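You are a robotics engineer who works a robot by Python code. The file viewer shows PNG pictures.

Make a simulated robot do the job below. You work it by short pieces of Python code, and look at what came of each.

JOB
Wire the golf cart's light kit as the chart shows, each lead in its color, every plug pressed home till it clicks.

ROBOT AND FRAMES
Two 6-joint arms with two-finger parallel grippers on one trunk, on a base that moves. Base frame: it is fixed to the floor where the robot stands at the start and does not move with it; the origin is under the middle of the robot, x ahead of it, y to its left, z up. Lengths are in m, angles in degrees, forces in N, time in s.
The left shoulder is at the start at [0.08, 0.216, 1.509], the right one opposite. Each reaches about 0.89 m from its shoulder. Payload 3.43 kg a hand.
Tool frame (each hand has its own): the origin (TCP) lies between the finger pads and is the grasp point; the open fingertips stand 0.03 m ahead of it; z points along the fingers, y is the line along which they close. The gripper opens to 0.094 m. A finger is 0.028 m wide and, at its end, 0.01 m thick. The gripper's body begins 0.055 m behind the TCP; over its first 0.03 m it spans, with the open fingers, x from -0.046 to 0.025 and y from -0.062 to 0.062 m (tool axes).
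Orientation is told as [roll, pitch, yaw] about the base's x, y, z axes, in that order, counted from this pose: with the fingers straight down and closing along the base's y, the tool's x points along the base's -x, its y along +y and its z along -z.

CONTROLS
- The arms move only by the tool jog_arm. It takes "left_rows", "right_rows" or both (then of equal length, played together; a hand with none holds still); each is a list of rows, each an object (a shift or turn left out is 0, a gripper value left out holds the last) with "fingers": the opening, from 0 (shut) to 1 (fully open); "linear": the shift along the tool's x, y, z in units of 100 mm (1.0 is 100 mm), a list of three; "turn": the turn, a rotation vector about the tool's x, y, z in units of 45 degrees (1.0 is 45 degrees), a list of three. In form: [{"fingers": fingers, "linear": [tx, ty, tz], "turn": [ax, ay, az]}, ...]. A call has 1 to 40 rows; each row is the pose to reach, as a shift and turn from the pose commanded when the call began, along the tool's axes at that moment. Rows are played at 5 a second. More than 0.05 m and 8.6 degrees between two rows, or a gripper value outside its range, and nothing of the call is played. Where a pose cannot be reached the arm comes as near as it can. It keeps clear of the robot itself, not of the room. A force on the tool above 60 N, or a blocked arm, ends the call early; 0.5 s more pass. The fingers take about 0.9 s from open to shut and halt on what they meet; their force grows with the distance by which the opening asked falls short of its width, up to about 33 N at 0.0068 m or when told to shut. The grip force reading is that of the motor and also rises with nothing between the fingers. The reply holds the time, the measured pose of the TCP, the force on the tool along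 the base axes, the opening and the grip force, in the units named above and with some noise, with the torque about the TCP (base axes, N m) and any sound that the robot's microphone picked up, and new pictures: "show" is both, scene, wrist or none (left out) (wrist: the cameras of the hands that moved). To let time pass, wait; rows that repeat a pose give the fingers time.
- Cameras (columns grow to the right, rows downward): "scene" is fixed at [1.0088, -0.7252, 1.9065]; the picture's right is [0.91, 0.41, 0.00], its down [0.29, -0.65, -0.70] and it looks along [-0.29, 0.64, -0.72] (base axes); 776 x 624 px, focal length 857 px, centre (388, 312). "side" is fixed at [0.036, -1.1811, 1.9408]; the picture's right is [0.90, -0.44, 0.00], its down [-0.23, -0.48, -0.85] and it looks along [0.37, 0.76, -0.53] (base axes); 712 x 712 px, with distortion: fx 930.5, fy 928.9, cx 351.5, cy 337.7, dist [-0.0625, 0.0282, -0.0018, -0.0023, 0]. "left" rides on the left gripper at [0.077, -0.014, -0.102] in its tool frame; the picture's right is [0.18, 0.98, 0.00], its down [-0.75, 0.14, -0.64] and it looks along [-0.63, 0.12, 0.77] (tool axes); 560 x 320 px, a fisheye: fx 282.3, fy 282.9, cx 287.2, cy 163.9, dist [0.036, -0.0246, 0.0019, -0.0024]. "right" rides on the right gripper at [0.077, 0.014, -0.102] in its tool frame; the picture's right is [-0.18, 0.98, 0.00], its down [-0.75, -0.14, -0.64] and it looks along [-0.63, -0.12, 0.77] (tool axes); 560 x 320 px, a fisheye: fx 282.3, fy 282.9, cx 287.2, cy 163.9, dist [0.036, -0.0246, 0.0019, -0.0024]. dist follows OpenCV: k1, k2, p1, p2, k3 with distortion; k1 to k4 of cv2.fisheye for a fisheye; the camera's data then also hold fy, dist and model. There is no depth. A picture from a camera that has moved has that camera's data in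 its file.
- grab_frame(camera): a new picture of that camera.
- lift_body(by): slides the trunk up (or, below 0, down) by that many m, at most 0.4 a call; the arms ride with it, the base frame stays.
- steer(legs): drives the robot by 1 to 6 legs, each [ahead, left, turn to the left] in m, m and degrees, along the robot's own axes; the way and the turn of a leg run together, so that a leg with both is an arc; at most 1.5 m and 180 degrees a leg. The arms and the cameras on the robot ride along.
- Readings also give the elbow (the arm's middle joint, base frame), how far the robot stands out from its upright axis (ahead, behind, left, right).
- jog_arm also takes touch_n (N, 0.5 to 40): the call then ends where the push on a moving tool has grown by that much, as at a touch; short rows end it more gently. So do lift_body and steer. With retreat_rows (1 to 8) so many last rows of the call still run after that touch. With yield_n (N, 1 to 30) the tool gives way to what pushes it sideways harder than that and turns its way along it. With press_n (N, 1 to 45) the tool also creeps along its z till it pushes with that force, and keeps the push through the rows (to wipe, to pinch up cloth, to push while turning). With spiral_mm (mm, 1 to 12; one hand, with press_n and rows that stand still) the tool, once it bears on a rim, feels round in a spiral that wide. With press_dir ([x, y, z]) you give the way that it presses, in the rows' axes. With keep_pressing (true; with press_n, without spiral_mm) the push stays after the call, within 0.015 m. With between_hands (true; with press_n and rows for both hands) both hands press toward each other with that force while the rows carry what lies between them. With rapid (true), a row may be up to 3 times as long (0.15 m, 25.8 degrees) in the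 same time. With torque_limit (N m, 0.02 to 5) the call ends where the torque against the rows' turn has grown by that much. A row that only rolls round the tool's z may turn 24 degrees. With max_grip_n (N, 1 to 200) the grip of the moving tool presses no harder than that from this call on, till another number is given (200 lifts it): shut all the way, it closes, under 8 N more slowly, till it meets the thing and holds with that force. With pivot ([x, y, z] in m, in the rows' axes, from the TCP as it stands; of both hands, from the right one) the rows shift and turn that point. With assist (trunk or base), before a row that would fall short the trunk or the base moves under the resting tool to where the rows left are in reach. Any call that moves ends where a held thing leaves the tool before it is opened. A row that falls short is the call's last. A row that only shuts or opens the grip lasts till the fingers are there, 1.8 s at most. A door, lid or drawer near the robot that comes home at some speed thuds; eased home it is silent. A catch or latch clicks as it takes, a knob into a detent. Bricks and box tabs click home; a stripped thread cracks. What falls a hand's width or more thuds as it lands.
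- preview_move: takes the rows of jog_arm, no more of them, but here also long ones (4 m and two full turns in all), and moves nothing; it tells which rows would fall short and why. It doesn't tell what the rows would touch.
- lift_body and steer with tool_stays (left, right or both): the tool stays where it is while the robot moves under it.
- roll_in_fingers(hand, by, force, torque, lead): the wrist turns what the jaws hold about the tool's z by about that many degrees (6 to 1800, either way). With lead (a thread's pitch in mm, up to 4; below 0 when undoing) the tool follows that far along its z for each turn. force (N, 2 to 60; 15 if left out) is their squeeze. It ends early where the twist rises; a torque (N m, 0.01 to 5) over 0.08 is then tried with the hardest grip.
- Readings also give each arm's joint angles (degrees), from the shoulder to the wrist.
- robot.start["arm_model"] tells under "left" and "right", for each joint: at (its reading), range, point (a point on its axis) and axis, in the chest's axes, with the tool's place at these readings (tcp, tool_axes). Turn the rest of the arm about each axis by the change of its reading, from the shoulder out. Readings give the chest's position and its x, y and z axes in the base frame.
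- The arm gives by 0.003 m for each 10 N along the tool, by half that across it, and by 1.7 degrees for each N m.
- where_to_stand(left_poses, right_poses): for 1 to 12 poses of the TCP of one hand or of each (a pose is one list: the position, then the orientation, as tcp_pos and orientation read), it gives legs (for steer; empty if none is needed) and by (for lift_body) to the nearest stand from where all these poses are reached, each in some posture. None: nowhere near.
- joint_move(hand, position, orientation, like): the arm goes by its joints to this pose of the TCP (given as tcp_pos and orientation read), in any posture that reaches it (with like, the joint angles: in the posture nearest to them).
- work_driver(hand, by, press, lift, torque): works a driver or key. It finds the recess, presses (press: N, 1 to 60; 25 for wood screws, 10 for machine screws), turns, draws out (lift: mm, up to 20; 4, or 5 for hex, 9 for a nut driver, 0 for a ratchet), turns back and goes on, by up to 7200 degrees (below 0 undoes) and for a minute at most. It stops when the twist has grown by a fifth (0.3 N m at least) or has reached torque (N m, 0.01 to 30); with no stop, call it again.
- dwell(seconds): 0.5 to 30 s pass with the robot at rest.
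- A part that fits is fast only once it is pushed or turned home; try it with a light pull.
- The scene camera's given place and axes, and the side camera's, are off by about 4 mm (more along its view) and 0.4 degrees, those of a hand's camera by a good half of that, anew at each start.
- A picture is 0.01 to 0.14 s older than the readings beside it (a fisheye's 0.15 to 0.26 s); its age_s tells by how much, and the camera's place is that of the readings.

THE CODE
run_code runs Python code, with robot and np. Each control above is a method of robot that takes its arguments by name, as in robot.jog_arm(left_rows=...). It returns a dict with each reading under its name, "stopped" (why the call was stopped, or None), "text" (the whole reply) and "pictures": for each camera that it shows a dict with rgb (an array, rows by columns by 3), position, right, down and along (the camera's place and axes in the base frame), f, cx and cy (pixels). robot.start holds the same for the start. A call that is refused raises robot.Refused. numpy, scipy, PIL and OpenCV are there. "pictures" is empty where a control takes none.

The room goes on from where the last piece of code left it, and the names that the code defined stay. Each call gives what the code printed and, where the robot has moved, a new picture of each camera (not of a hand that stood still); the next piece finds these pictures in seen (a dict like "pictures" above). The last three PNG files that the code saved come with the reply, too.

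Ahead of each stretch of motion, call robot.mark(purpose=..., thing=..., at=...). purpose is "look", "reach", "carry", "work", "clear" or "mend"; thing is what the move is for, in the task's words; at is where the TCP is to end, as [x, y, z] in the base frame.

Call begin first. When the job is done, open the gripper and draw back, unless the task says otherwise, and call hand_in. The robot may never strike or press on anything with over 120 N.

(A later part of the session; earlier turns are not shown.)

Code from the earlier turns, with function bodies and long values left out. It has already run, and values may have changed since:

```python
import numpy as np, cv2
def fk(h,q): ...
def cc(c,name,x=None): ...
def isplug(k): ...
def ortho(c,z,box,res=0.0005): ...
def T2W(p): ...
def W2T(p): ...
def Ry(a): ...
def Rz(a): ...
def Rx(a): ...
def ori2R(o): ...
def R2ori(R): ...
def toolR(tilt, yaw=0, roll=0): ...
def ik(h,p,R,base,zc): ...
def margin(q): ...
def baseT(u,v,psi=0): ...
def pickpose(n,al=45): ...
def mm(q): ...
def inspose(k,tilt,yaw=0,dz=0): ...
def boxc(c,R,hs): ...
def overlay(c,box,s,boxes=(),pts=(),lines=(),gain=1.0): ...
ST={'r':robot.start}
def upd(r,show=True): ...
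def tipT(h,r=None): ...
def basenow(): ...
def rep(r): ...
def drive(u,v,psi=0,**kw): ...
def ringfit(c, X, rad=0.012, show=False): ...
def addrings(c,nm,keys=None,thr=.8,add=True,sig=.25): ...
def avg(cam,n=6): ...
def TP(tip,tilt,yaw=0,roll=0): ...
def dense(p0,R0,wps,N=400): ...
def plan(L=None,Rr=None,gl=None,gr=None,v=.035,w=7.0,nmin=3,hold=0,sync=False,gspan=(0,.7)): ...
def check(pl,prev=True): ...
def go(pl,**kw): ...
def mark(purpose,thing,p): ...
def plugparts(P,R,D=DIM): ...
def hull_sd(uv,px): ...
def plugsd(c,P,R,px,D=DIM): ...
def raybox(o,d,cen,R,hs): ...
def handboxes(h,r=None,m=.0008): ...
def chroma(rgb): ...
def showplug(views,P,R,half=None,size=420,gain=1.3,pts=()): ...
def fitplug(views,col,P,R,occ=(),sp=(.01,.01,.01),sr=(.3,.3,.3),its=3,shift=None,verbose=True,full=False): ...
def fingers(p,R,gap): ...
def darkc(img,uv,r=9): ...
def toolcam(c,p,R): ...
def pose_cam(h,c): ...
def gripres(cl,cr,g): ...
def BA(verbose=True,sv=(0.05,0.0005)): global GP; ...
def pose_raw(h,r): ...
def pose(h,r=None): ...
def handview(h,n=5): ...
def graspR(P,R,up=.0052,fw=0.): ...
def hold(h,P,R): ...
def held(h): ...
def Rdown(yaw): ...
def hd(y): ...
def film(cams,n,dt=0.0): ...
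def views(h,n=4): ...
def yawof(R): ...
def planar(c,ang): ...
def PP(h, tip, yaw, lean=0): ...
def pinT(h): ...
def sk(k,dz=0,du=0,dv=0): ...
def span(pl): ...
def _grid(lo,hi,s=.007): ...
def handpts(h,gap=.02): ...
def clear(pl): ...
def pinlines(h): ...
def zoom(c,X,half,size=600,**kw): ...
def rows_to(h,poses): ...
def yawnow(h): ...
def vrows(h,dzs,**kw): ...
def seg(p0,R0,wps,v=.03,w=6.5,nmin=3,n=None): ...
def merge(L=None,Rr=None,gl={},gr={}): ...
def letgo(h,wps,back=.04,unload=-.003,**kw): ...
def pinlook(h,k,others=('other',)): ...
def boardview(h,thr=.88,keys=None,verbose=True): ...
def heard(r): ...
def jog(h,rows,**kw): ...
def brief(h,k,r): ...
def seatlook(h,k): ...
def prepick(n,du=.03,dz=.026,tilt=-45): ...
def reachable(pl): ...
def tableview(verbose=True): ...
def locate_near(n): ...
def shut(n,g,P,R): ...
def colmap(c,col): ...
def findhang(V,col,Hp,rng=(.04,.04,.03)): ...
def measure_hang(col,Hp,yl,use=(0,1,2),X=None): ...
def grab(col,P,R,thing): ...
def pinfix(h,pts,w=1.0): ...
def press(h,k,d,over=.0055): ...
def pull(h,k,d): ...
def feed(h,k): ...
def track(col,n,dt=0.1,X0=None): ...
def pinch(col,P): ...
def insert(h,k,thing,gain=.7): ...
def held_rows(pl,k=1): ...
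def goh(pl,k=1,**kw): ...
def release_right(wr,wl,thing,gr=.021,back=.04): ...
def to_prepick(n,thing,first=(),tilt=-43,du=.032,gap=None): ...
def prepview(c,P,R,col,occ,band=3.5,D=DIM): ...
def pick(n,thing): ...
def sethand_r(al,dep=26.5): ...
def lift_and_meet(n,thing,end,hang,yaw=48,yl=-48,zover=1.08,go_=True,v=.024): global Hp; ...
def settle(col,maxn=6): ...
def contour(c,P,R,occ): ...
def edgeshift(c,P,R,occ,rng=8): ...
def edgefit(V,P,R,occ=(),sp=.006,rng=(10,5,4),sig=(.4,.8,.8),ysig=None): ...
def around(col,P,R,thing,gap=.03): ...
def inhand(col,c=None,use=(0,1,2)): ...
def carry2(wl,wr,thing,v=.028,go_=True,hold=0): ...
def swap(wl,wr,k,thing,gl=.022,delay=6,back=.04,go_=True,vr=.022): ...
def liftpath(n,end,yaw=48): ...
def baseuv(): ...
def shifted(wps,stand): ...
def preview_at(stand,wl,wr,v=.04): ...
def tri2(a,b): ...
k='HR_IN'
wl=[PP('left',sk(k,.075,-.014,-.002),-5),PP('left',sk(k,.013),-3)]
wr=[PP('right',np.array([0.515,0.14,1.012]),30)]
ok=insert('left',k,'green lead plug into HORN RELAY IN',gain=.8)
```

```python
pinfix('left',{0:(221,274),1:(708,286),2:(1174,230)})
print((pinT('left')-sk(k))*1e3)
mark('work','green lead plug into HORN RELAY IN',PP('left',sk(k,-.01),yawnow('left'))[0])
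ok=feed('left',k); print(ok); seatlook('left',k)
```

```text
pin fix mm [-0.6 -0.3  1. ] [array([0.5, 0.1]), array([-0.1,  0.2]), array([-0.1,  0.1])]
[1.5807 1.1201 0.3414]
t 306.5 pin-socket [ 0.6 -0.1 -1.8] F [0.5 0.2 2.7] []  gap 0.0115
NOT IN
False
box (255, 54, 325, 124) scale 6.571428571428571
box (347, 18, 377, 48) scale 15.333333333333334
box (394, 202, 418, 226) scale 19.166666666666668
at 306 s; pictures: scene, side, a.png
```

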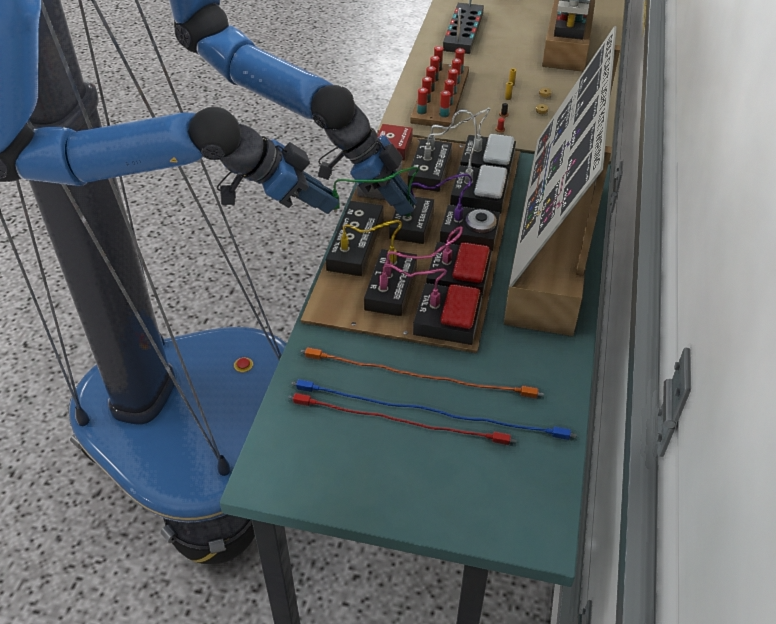

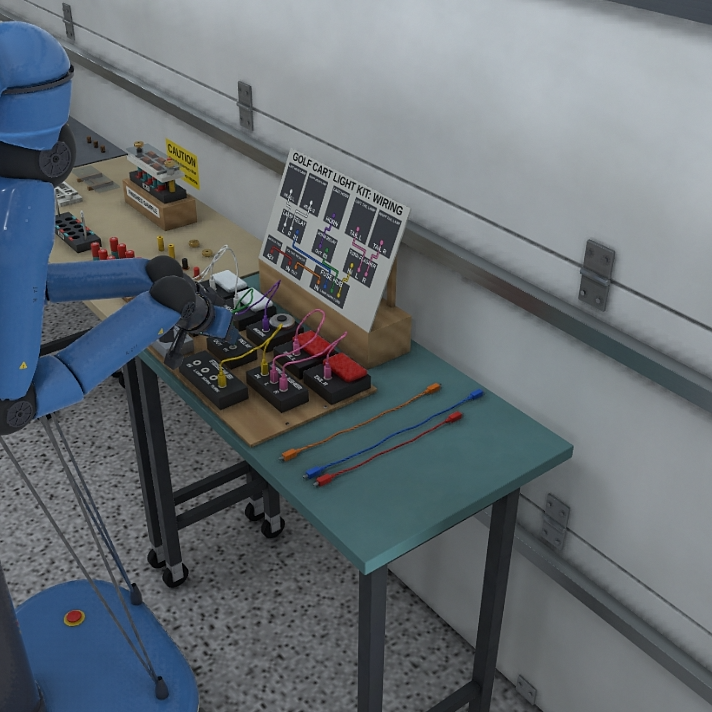

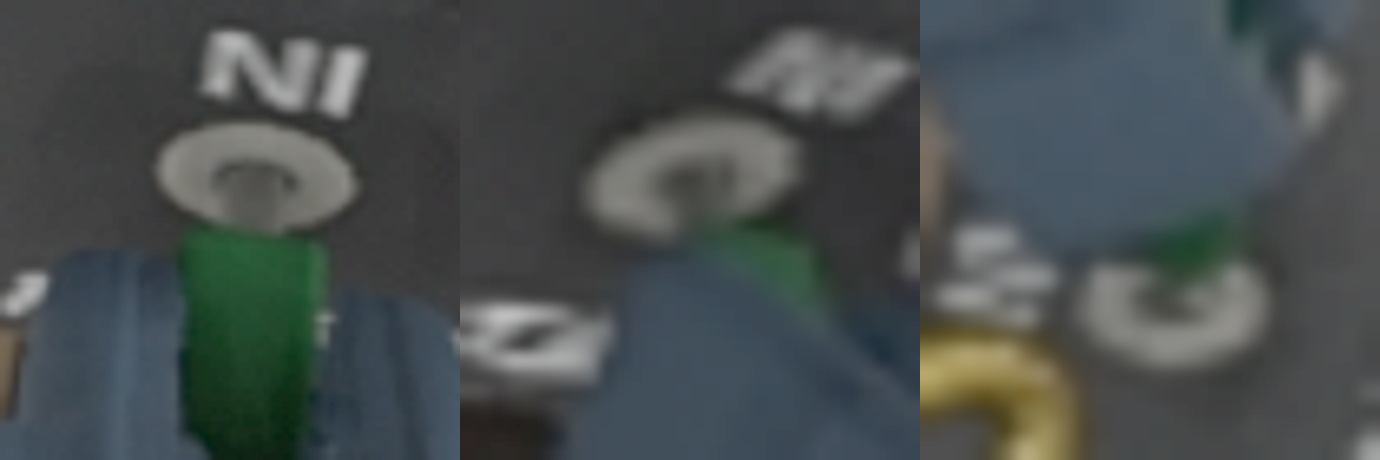

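```python
d=(pinT('left')-sk(k))*1e3
ok=press('left',k,d); print(ok); seatlook('left',k)
```

```text
t 308.0 pin-socket [ 0.4 -0.5 -9.3] F [-1.9  2.9 14.2] ['heard: snap']  gap 0.0115
t 308.9 pin-socket [ 0.2 -0.5 -9.2] F [-0.5  1.9 -1.7] []  gap 0.0115
CHECK PULL
False
box (254, 66, 324, 136) scale 6.571428571428571
box (347, 17, 377, 47) scale 15.333333333333334
box (394, 202, 418, 226) scale 19.166666666666668
at 309 s; pictures: scene, left, side, a.png
```

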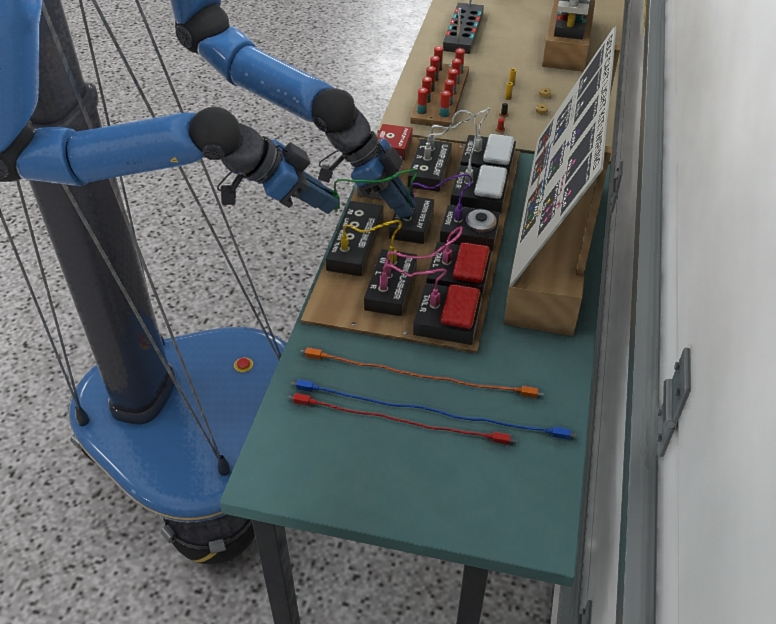

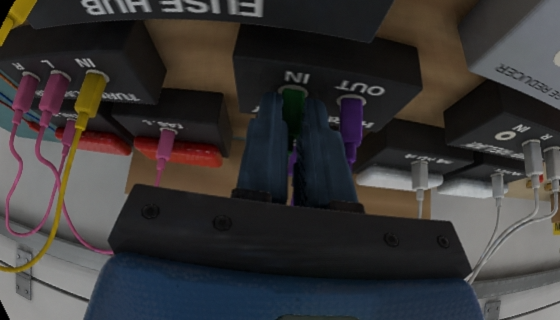

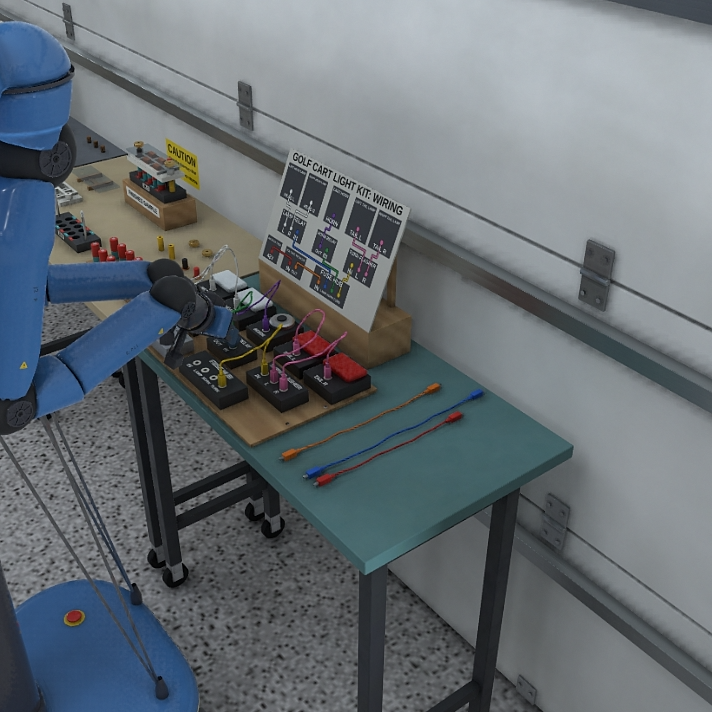

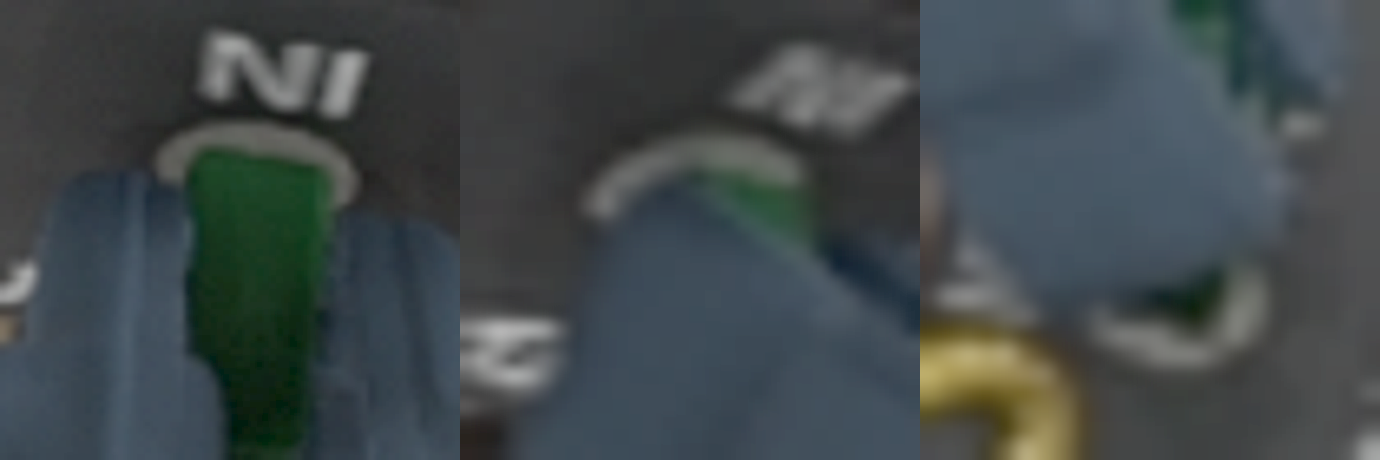

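```python
d=(pinT('left')-sk(k))*1e3
r=jog('left',vrows('left',[.0012,.0022,.0022])); d2=brief('left',k,r); print(d,d2)
```

```text
t 309.6 pin-socket [-0.4 -1.1 -8.7] F [-1.9 -0.7 -8.5] []  gap 0.0115
[ 0.1638 -0.5022 -9.1655] [-0.358  -1.1256 -8.6854]
at 310 s; pictures: scene, side
```

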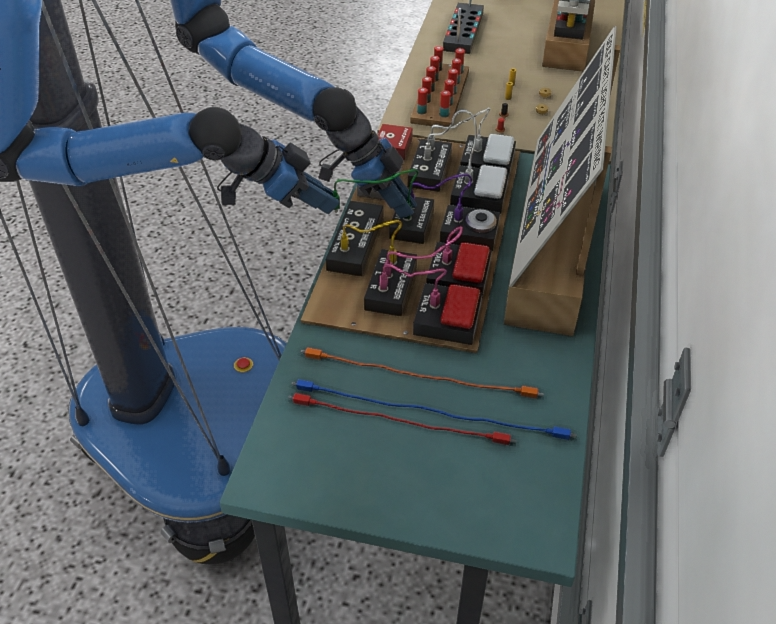

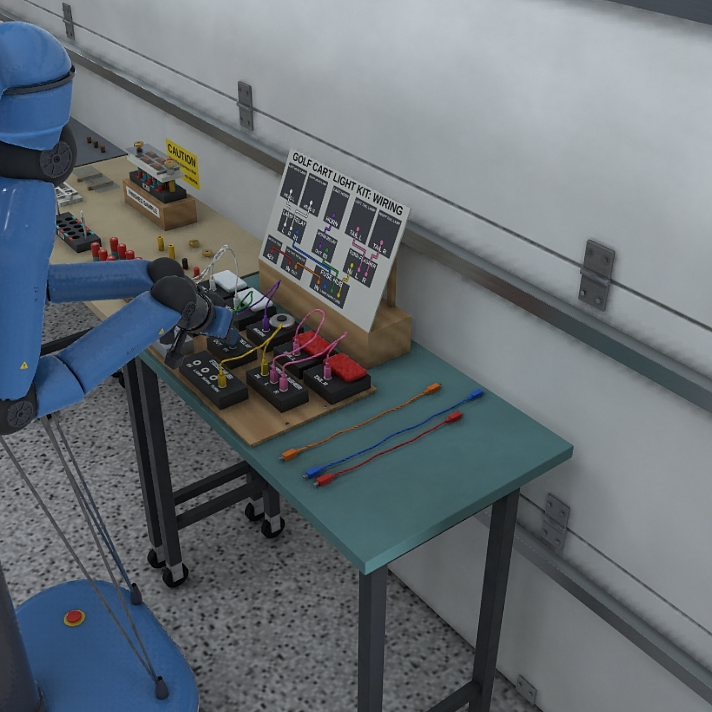

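```python
k='FH_HORN'
wl=[TP([0.552,0.325,0.978],35,-22),TP([0.545,0.385,0.995],35,-48)]
wr=[PP('right',sk(k,.108,0,-.03),15),PP('right',sk(k,.06,0,0),6),PP('right',sk(k,.012),4)]
if swap(wl,wr,k,'green lead plug to FUSE HUB HORN',delay=7,gl=.021,go_=False): print('fine')
```

```text
left rows 18 margins [54, 54, 54, 53, 48, 42, 36, 33, 30, 29, 28, 28, 29, 30, 30, 30, 30, 30] end [ 10. -12.   0. 116.  29. -84. -56.]
right rows 18 margins [19, 19, 19, 19, 19, 19, 19, 19, 19, 21, 23, 27, 31, 35, 39, 43, 46, 47] end [-51. -14.   0. 100. -37. -57.  59.]
hand-hand mm [89, 89, 89, 88, 86, 88, 98, 104, 106, 101, 95, 91, 94, 99, 107, 112, 114, 115]
left to table/board mm [3, 3, 3, 8, 23, 44, 60, 71, 79, 85, 90, 94, 97, 97, 97, 97, 97, 97]
right to table/board mm [123, 123, 123, 123, 123, 123, 123, 123, 121, 117, 110, 99, 85, 68, 50, 31, 16, 12]
fine
at 310 s; pictures: scene, side
```

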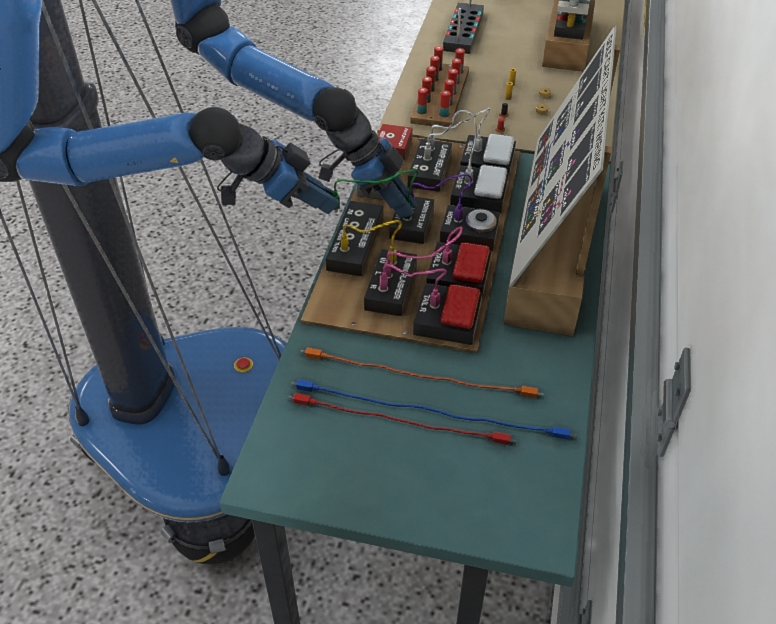

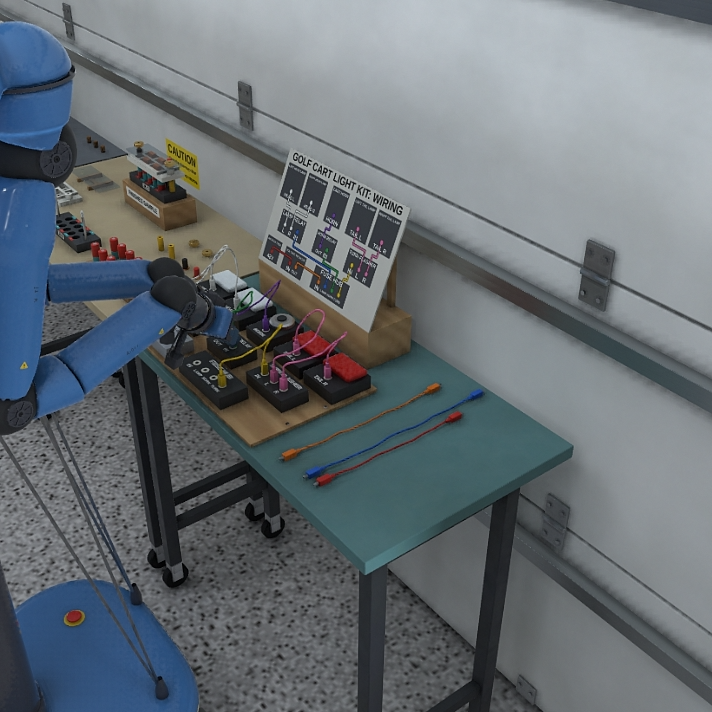

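```python
swap(wl,wr,k,'green lead plug to FUSE HUB HORN',delay=7,gl=.021)
```

```text
left rows 18 margins [54, 54, 54, 53, 48, 42, 36, 33, 30, 29, 28, 28, 29, 30, 30, 30, 30, 30] end [ 10. -12.   0. 116.  29. -84. -56.]
right rows 18 margins [19, 19, 19, 19, 19, 19, 19, 19, 19, 21, 23, 27, 31, 35, 39, 43, 46, 47] end [-51. -14.   0. 100. -37. -57.  59.]
hand-hand mm [89, 89, 89, 88, 86, 88, 98, 104, 106, 101, 95, 91, 94, 99, 107, 112, 114, 115]
left to table/board mm [3, 3, 3, 8, 23, 44, 60, 71, 79, 85, 90, 94, 97, 97, 97, 97, 97, 97]
right to table/board mm [123, 123, 123, 123, 123, 123, 123, 123, 121, 117, 110, 99, 85, 68, 50, 31, 16, 12]
t 313.6 stopped: None ["left joints allow a turn about the tool's z of: [110.0, -220.0]", "right joints allow a turn about the tool's z of: [110.0, -230.0]"] base [0.1016 0.2247] -0.6 zc 1.509
  l tip [0.5441 0.387  0.9977] ori [  0.7 -35.3 -48.5] F [-0.  -0.2  0.4] gap 0.0213 0.1 q [  9 -12   0 117  29 -84 -55]
  r tip [0.5116 0.2189 0.9208] ori [  0.2 -45.    4.2] F [-0.7 -0.3  0.6] gap 0.0112 33.2 q [-49 -14   0 100 -37 -56  57]
right rings ['FH_HORN', 'FH_IN', 'FH_LAMP'] corr deg [ 0.04  0.02 -0.04] mm [0.3 0.2 0.7] res [-0.3  0.1 -0.3  0.2  0.6 -0.3]
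left rings ['FH_HORN', 'FH_IN', 'FH_LAMP'] corr deg [-0.01 -0.05 -0.01] mm [ 0.2 -0.3 -0.3] res [ 0.2  0.1 -0.1  0.2 -0.  -0.3]
pin - socket [ 0.3 -0.8 12.3]
at 314 s; pictures: scene, right, left, side, a.png
```

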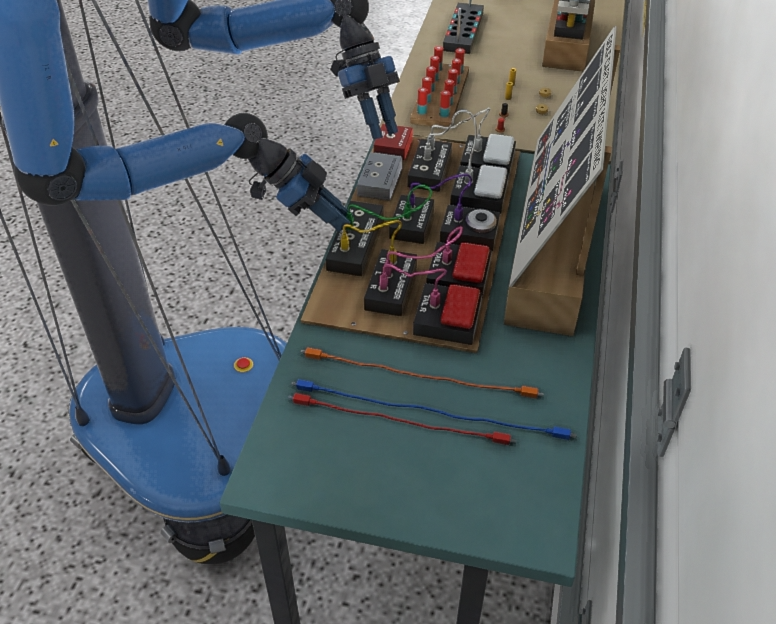

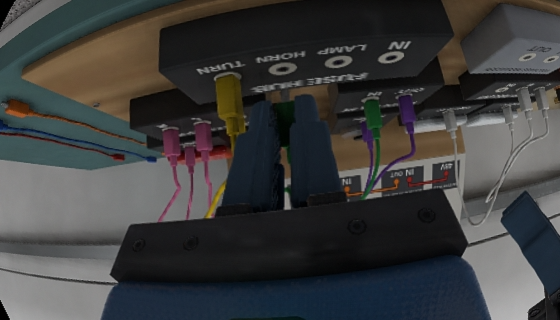

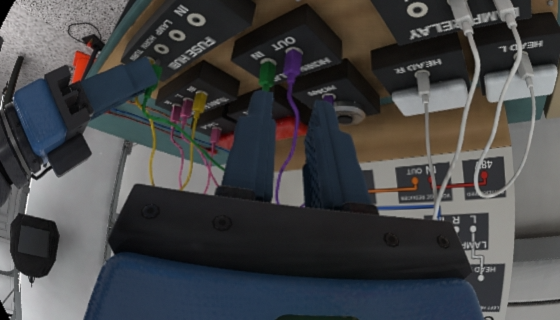

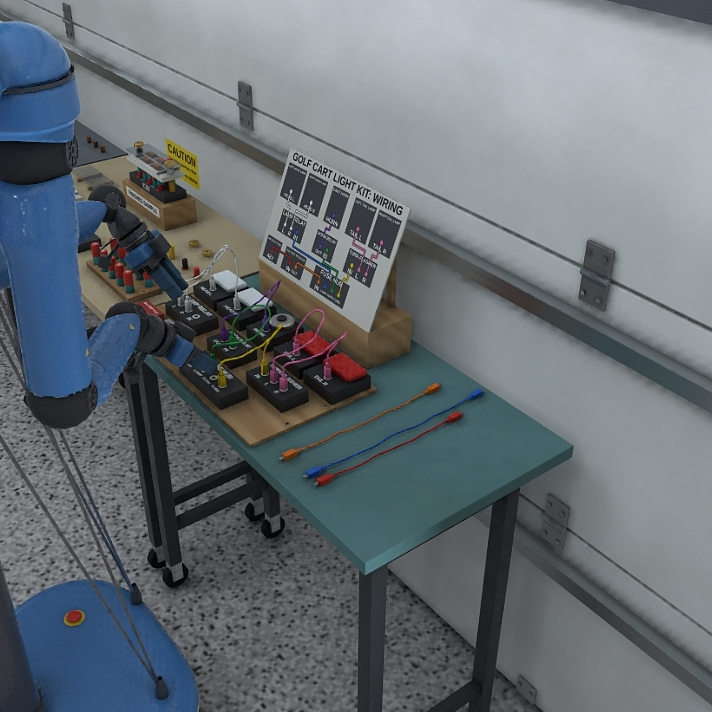

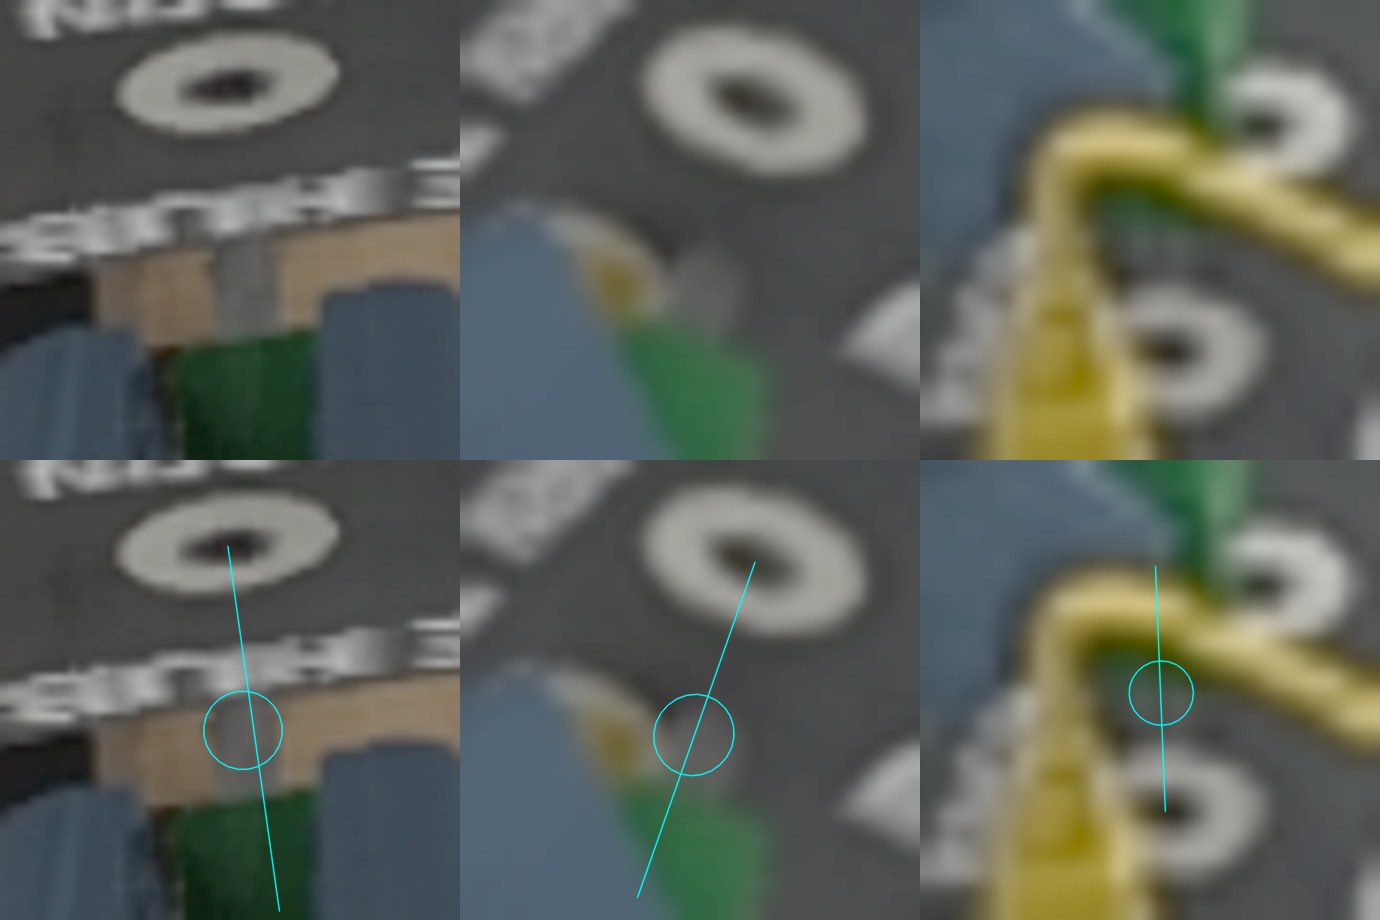

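```python
pinfix('right',{0:(244,272),1:(705,282)})
print((pinT('right')-sk(k))*1e3)
ok=insert('right',k,'green lead plug into FUSE HUB HORN',gain=.8)
print(ok); seatlook('right',k)
```

```text
pin fix mm [-0.7 -0.1  0.8] [array([-0.1,  0.2]), array([ 0. , -0.1])]
[ 1.3418 -0.828  12.2814]
t 314.6 pin-socket [0.6 0.6 3.8] F [-0.1  0.   0.7] []  gap 0.0112
t 315.7 pin-socket [ 0.7  0.2 -2.2] F [0.5 1.  4. ] []  gap 0.0112
t 317.1 pin-socket [ 0.5  0.1 -9.6] F [ 0.4 -3.5 13.4] ['heard: snap']  gap 0.0112
t 318.1 pin-socket [ 0.3  0.1 -9.5] F [ 0.1 -1.9 -2.9] []  gap 0.0112
HOLDS
True
box (251, 78, 319, 146) scale 6.764705882352941
box (142, 35, 176, 69) scale 13.529411764705882
box (337, 221, 361, 245) scale 19.166666666666668
at 318 s; pictures: scene, right, side, a.png
```

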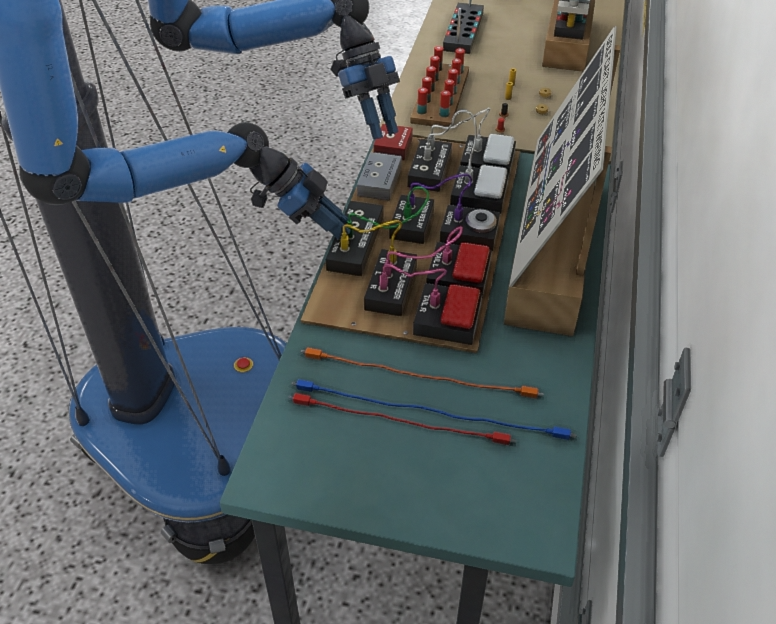

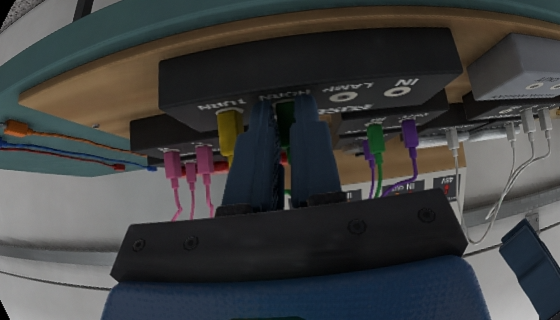

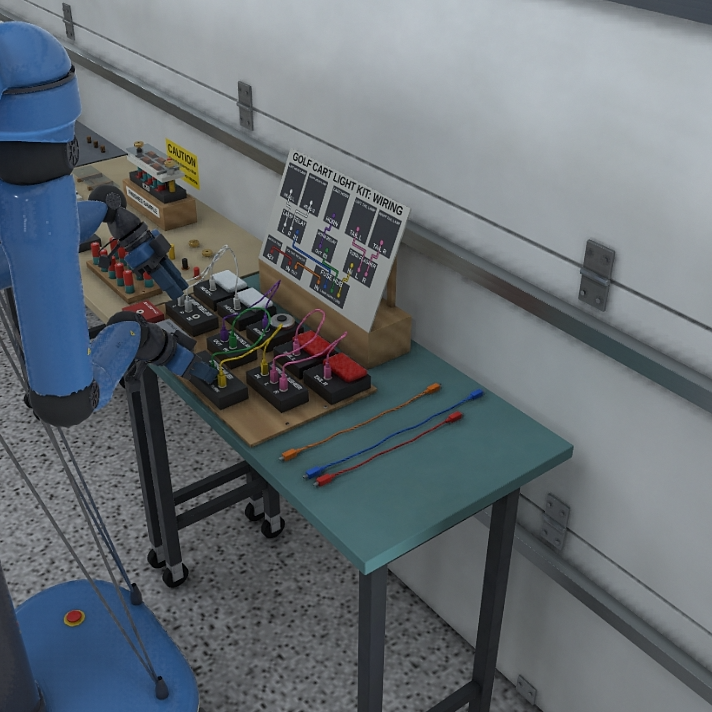

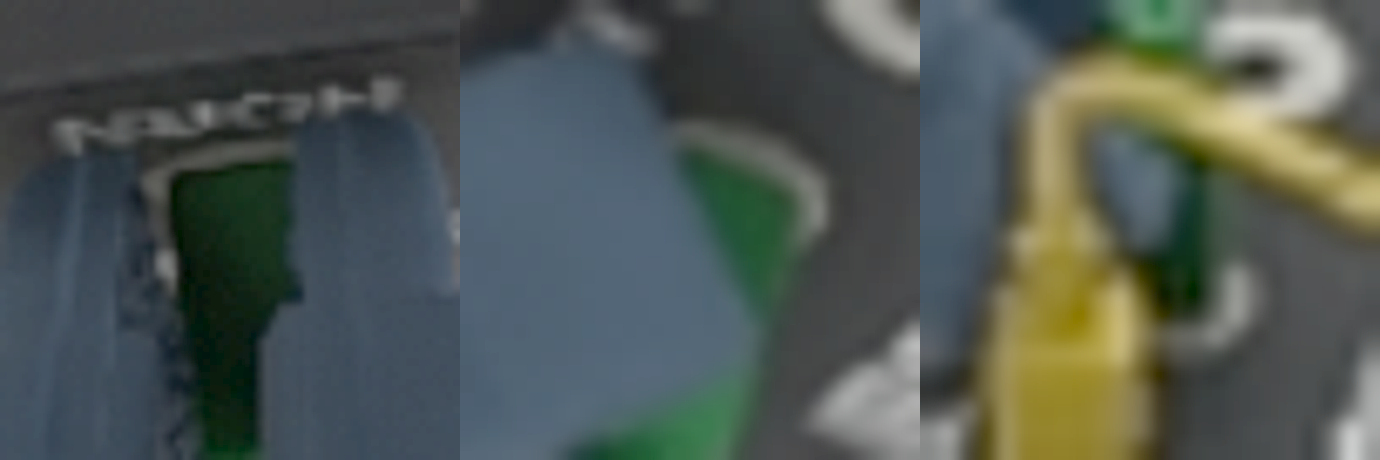

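```python
stand=np.array([0.172,0.10]); sh=np.r_[stand-baseuv(),0]; print(sh)
ok=release_right([TP([0.460,0.185,0.975],38,5),TP([0.468,0.065,0.982],28,3)],[TP([0.55,0.38,1.05],35,-48),TP([0.57,0.35,1.092],35,-48)],'green lead plug in FUSE HUB HORN',gr=.019)
if ok:
    mark('reach','blue lead',pose('right')[0]+T2W(sh))
    r=drive(*stand)
```

```text
[ 0.0704 -0.1248  0.    ]
left rows 12 margins [29, 27, 26, 24, 23, 21, 20, 19, 18, 17, 17, 17] end [  3.  -4.   0. 127.  26. -98. -40.]
right rows 12 margins [51, 51, 51, 49, 44, 36, 29, 24, 21, 19, 19, 19] end [-16. -27.   0. 128.  -6. -73.  13.]
hand-hand mm [121, 123, 126, 131, 140, 150, 160, 177, 197, 216, 233, 239]
left to table/board mm [104, 111, 122, 133, 144, 154, 164, 173, 181, 188, 193, 194]
right to table/board mm [-2, -2, -2, 3, 28, 69, 128, 135, 137, 138, 134, 99]
t 321.0 stopped: None ["left joints allow a turn about the tool's z of: [130.0, -210.0]", "right joints allow a turn about the tool's z of: [160.0, -180.0]"] base [0.1016 0.2247] -0.6 zc 1.508
  l tip [0.5712 0.3485 1.0915] ori [  0.2 -35.1 -48. ] F [-0.4 -0.2 -1.2] gap 0.0213 0.1 q [  1  -4   0 126  26 -97 -40]
  r tip [0.4673 0.066  0.9835] ori [  0.3 -28.7   2.8] F [-0.6  0.4 -0.4] gap 0.0192 0.1 q [-15 -27   0 127  -6 -72  12]
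t 322.9 stopped: None [] base [0.1647 0.1108] -0.3 zc 1.509
  l tip [0.6414 0.2251 1.0905] ori [ -0.  -35.1 -48. ] F [-0.4  0.2 -0.2] gap 0.0213 0.2 q [  1  -4   0 126  26 -97 -40]
  r tip [ 0.5365 -0.0571  0.9813] ori [  0.2 -28.2   2.6] F [-0.5 -0.5 -0.7] gap 0.0192 0.0 q [-15 -27   0 127  -6 -73  12]
at 323 s; pictures: scene, right, left, side
```

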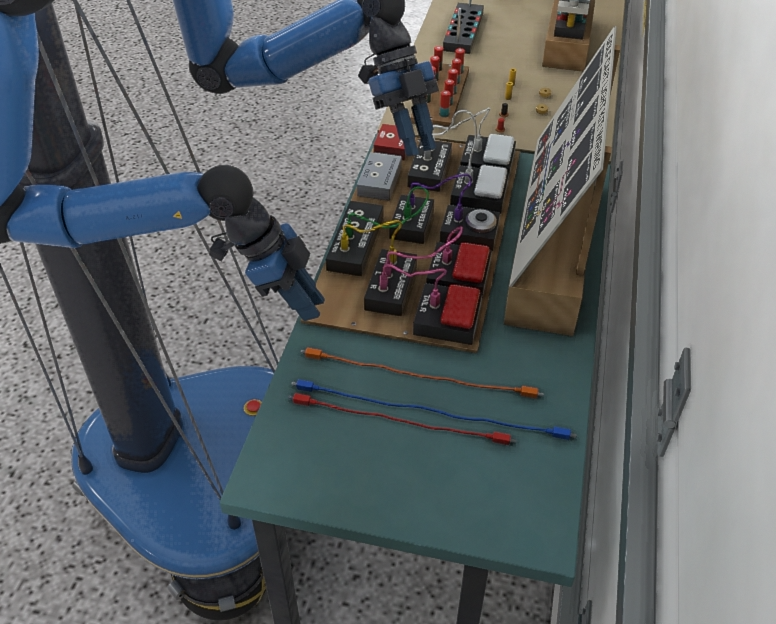

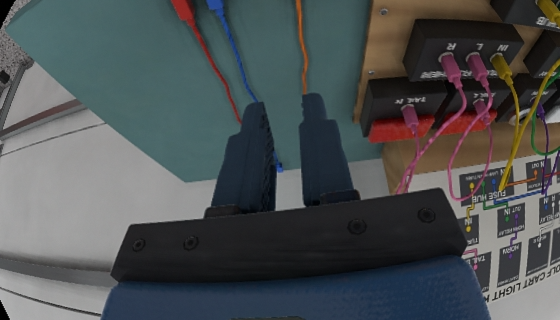

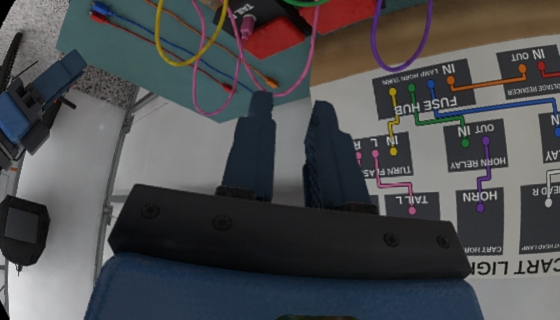

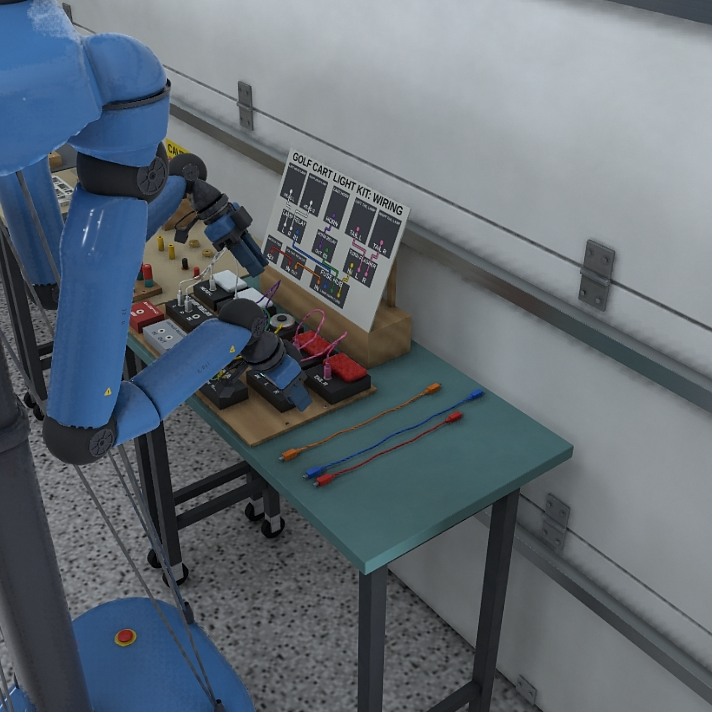

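```python
to_prepick('blue','blue lead',first=[TP([.575,-.085,.972],13,1)])
```

```text
right rows 14 margins [20, 22, 25, 19, 14, 10, 6, 3, 1, 0, 0, 0, 1, 2] end [   0.   26.    0.   44.    0. -113.    1.]
hand-hand mm [237, 237, 239, 240, 242, 245, 249, 252, 254, 257, 261, 265, 269, 270]
right to table/board mm [123, 122, 120, 116, 110, 101, 90, 79, 68, 56, 45, 33, 26, 23]
t 326.2 stopped: None ["right joints allow a turn about the tool's z of: [170.0, -170.0]"] base [0.1645 0.1113] -0.3 zc 1.5084
  l tip [0.6407 0.2254 1.0921] ori [ -0.1 -35.2 -47.9] F [ 0.1 -0.3 -0.1] gap 0.0213 0.1 q [  1  -4   0 126  26 -97 -40]
  r tip [ 0.5609 -0.1046  0.8869] ori [ 0.1 42.9 -1.1] F [-0.7  0.5 -0.5] gap 0.0192 0.1 q [  -1   26    0   45    1 -114    1]
plugs ['orange', 'blue', 'red'] corr mm [ 1.3 -0.3  0. ] res [ 0.3 -0.1 -0.7  0.   0.4  0.2]
plug [ 0.5286 -0.1059  0.8572] yaw 0.0 tip [ 0.5618 -0.1045  0.8866]
at 326 s; pictures: scene, right, side, b.png
```

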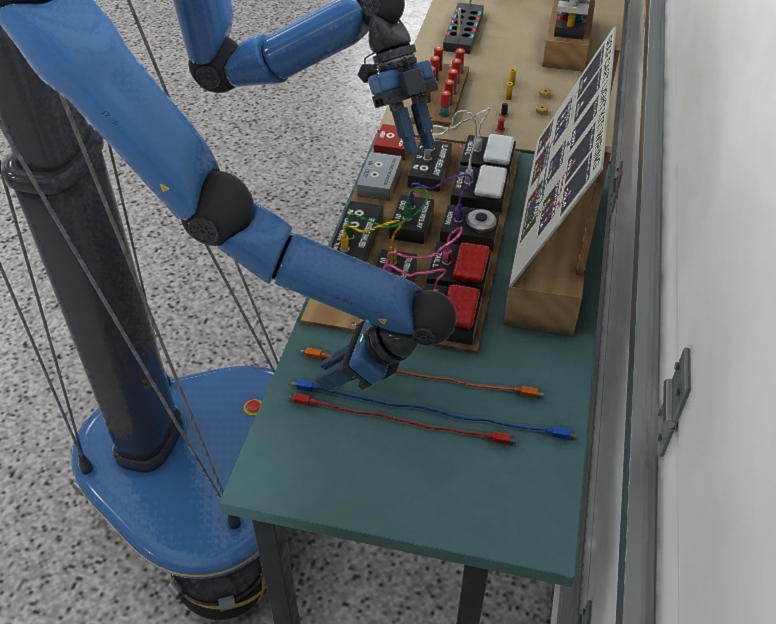

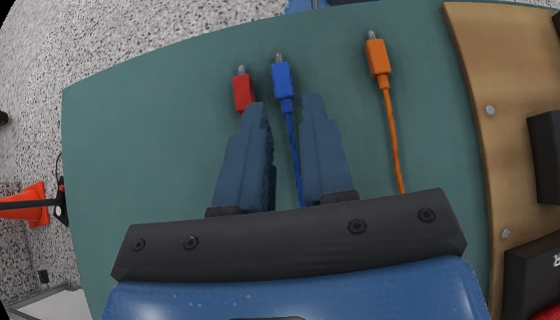

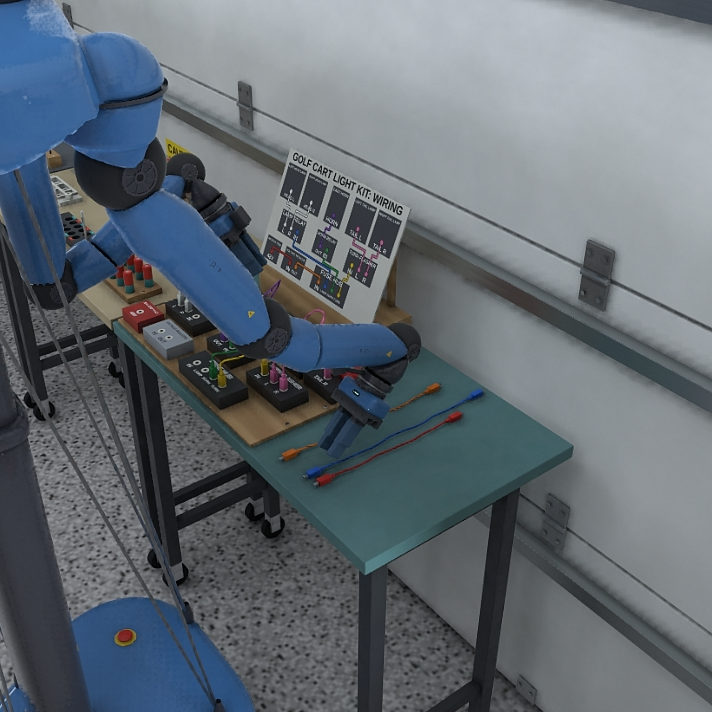

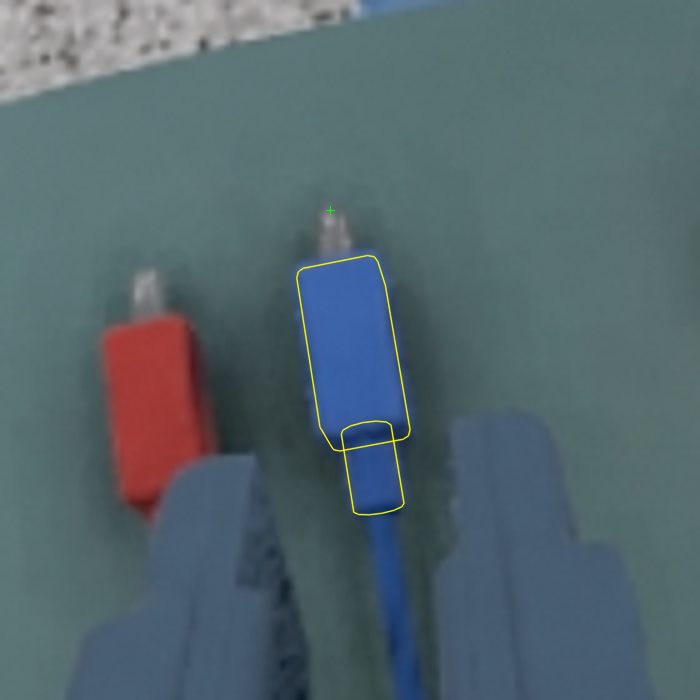

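```python
if pick('blue','blue lead'):
    LDV=0.
    for end,yw in(([.735,-.125,1.255],44),([.745,-.125,1.26],42)):
        print(end,yw,lift_and_meet('blue','blue lead',end,.316,yaw=yw,zover=1.085,go_=False))
```

```text
plugs ['orange', 'blue', 'red'] corr mm [ 1.3 -0.3  0. ] res [ 0.3 -0.1 -0.7  0.   0.3  0.2]
plug [ 0.5286 -0.1059  0.8572] tip [ 0.5617 -0.1045  0.8866]
plugs ['orange', 'blue'] corr mm [0.7 0.2 1.6] res [ 0.4 -0.3 -0.3  0.3]
left to go mm [ 0.2 -0.2 -0.2] F [ 0.1 -1.2  0. ] None
in hand right [-3.2  0.2 33.3] axis [ 0.7075 -0.0017  0.7067] tip [12.3  0.2 48.8]
gap 0.0108 32.9 F [ 0.1  0.7 -0.1] tip [ 0.5282 -0.1064  0.8618]
left rows 32 margins [18, 18, 18, 18, 18, 18, 18, 18, 18, 18, 18, 18, 18, 18, 18, 18, 18, 19, 21, 23, 24, 26, 28, 29, 32, 36, 41, 47, 52, 49, 44, 43] end [-36.  22.   0.  65.   9. -53. -15.]
right rows 32 margins [3, 2, 2, 1, 1, 1, 2, 3, 5, 7, 9, 11, 13, 15, 17, 18, 19, 18, 17, 15, 13, 11, 8, 6, 4, 3, 2, 2, 2, 2, 2, 2] end [  20.   23.    0.  120.   43. -112.  -36.]
hand-hand mm [279, 277, 274, 269, 265, 261, 258, 257, 256, 257, 258, 260, 263, 267, 272, 279, 282, 278, 265, 243, 222, 204, 184, 161, 141, 136, 138, 142, 150, 162, 168, 170]
left to table/board mm [194, 194, 194, 194, 194, 194, 194, 194, 194, 194, 194, 194, 194, 194, 194, 194, 194, 194, 194, 193, 192, 190, 188, 185, 178, 190, 174, 149, 122, 99, 84, 79]
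right to table/board mm [1, 5, 10, 19, 29, 40, 52, 65, 79, 94, 109, 125, 138, 150, 161, 173, 189, 211, 233, 256, 279, 302, 325, 345, 361, 372, 379, 381, 381, 381, 381, 381]
[0.735, -0.125, 1.255] 44 True
left rows 32 margins [18, 18, 18, 18, 18, 18, 18, 18, 18, 18, 18, 18, 18, 18, 18, 18, 18, 19, 21, 23, 24, 26, 28, 29, 32, 36, 41, 46, 52, 47, 43, 41] end [-35.  23.   0.  63.   9. -53. -16.]
right rows 32 margins [3, 2, 2, 1, 1, 1, 2, 3, 5, 7, 9, 11, 14, 16, 18, 19, 19, 19, 17, 16, 14, 12, 9, 7, 5, 4, 3, 3, 3, 3, 3, 3] end [  19.   24.    0.  119.   42. -111.  -34.]
hand-hand mm [279, 277, 273, 269, 265, 261, 258, 257, 256, 257, 258, 260, 264, 268, 274, 281, 285, 280, 268, 245, 223, 206, 190, 167, 147, 140, 142, 144, 151, 162, 167, 168]
left to table/board mm [194, 194, 194, 194, 194, 194, 194, 194, 194, 194, 194, 194, 194, 194, 194, 194, 194, 194, 194, 193, 192, 191, 188, 185, 179, 192, 177, 152, 126, 103, 89, 84]
right to table/board mm [1, 5, 11, 19, 29, 40, 53, 66, 80, 95, 111, 126, 139, 150, 162, 174, 192, 214, 237, 260, 283, 306, 329, 350, 366, 377, 384, 386, 386, 386, 386, 386]
[0.745, -0.125, 1.26] 42 True
at 329 s; pictures: scene, right, side, a.png
```

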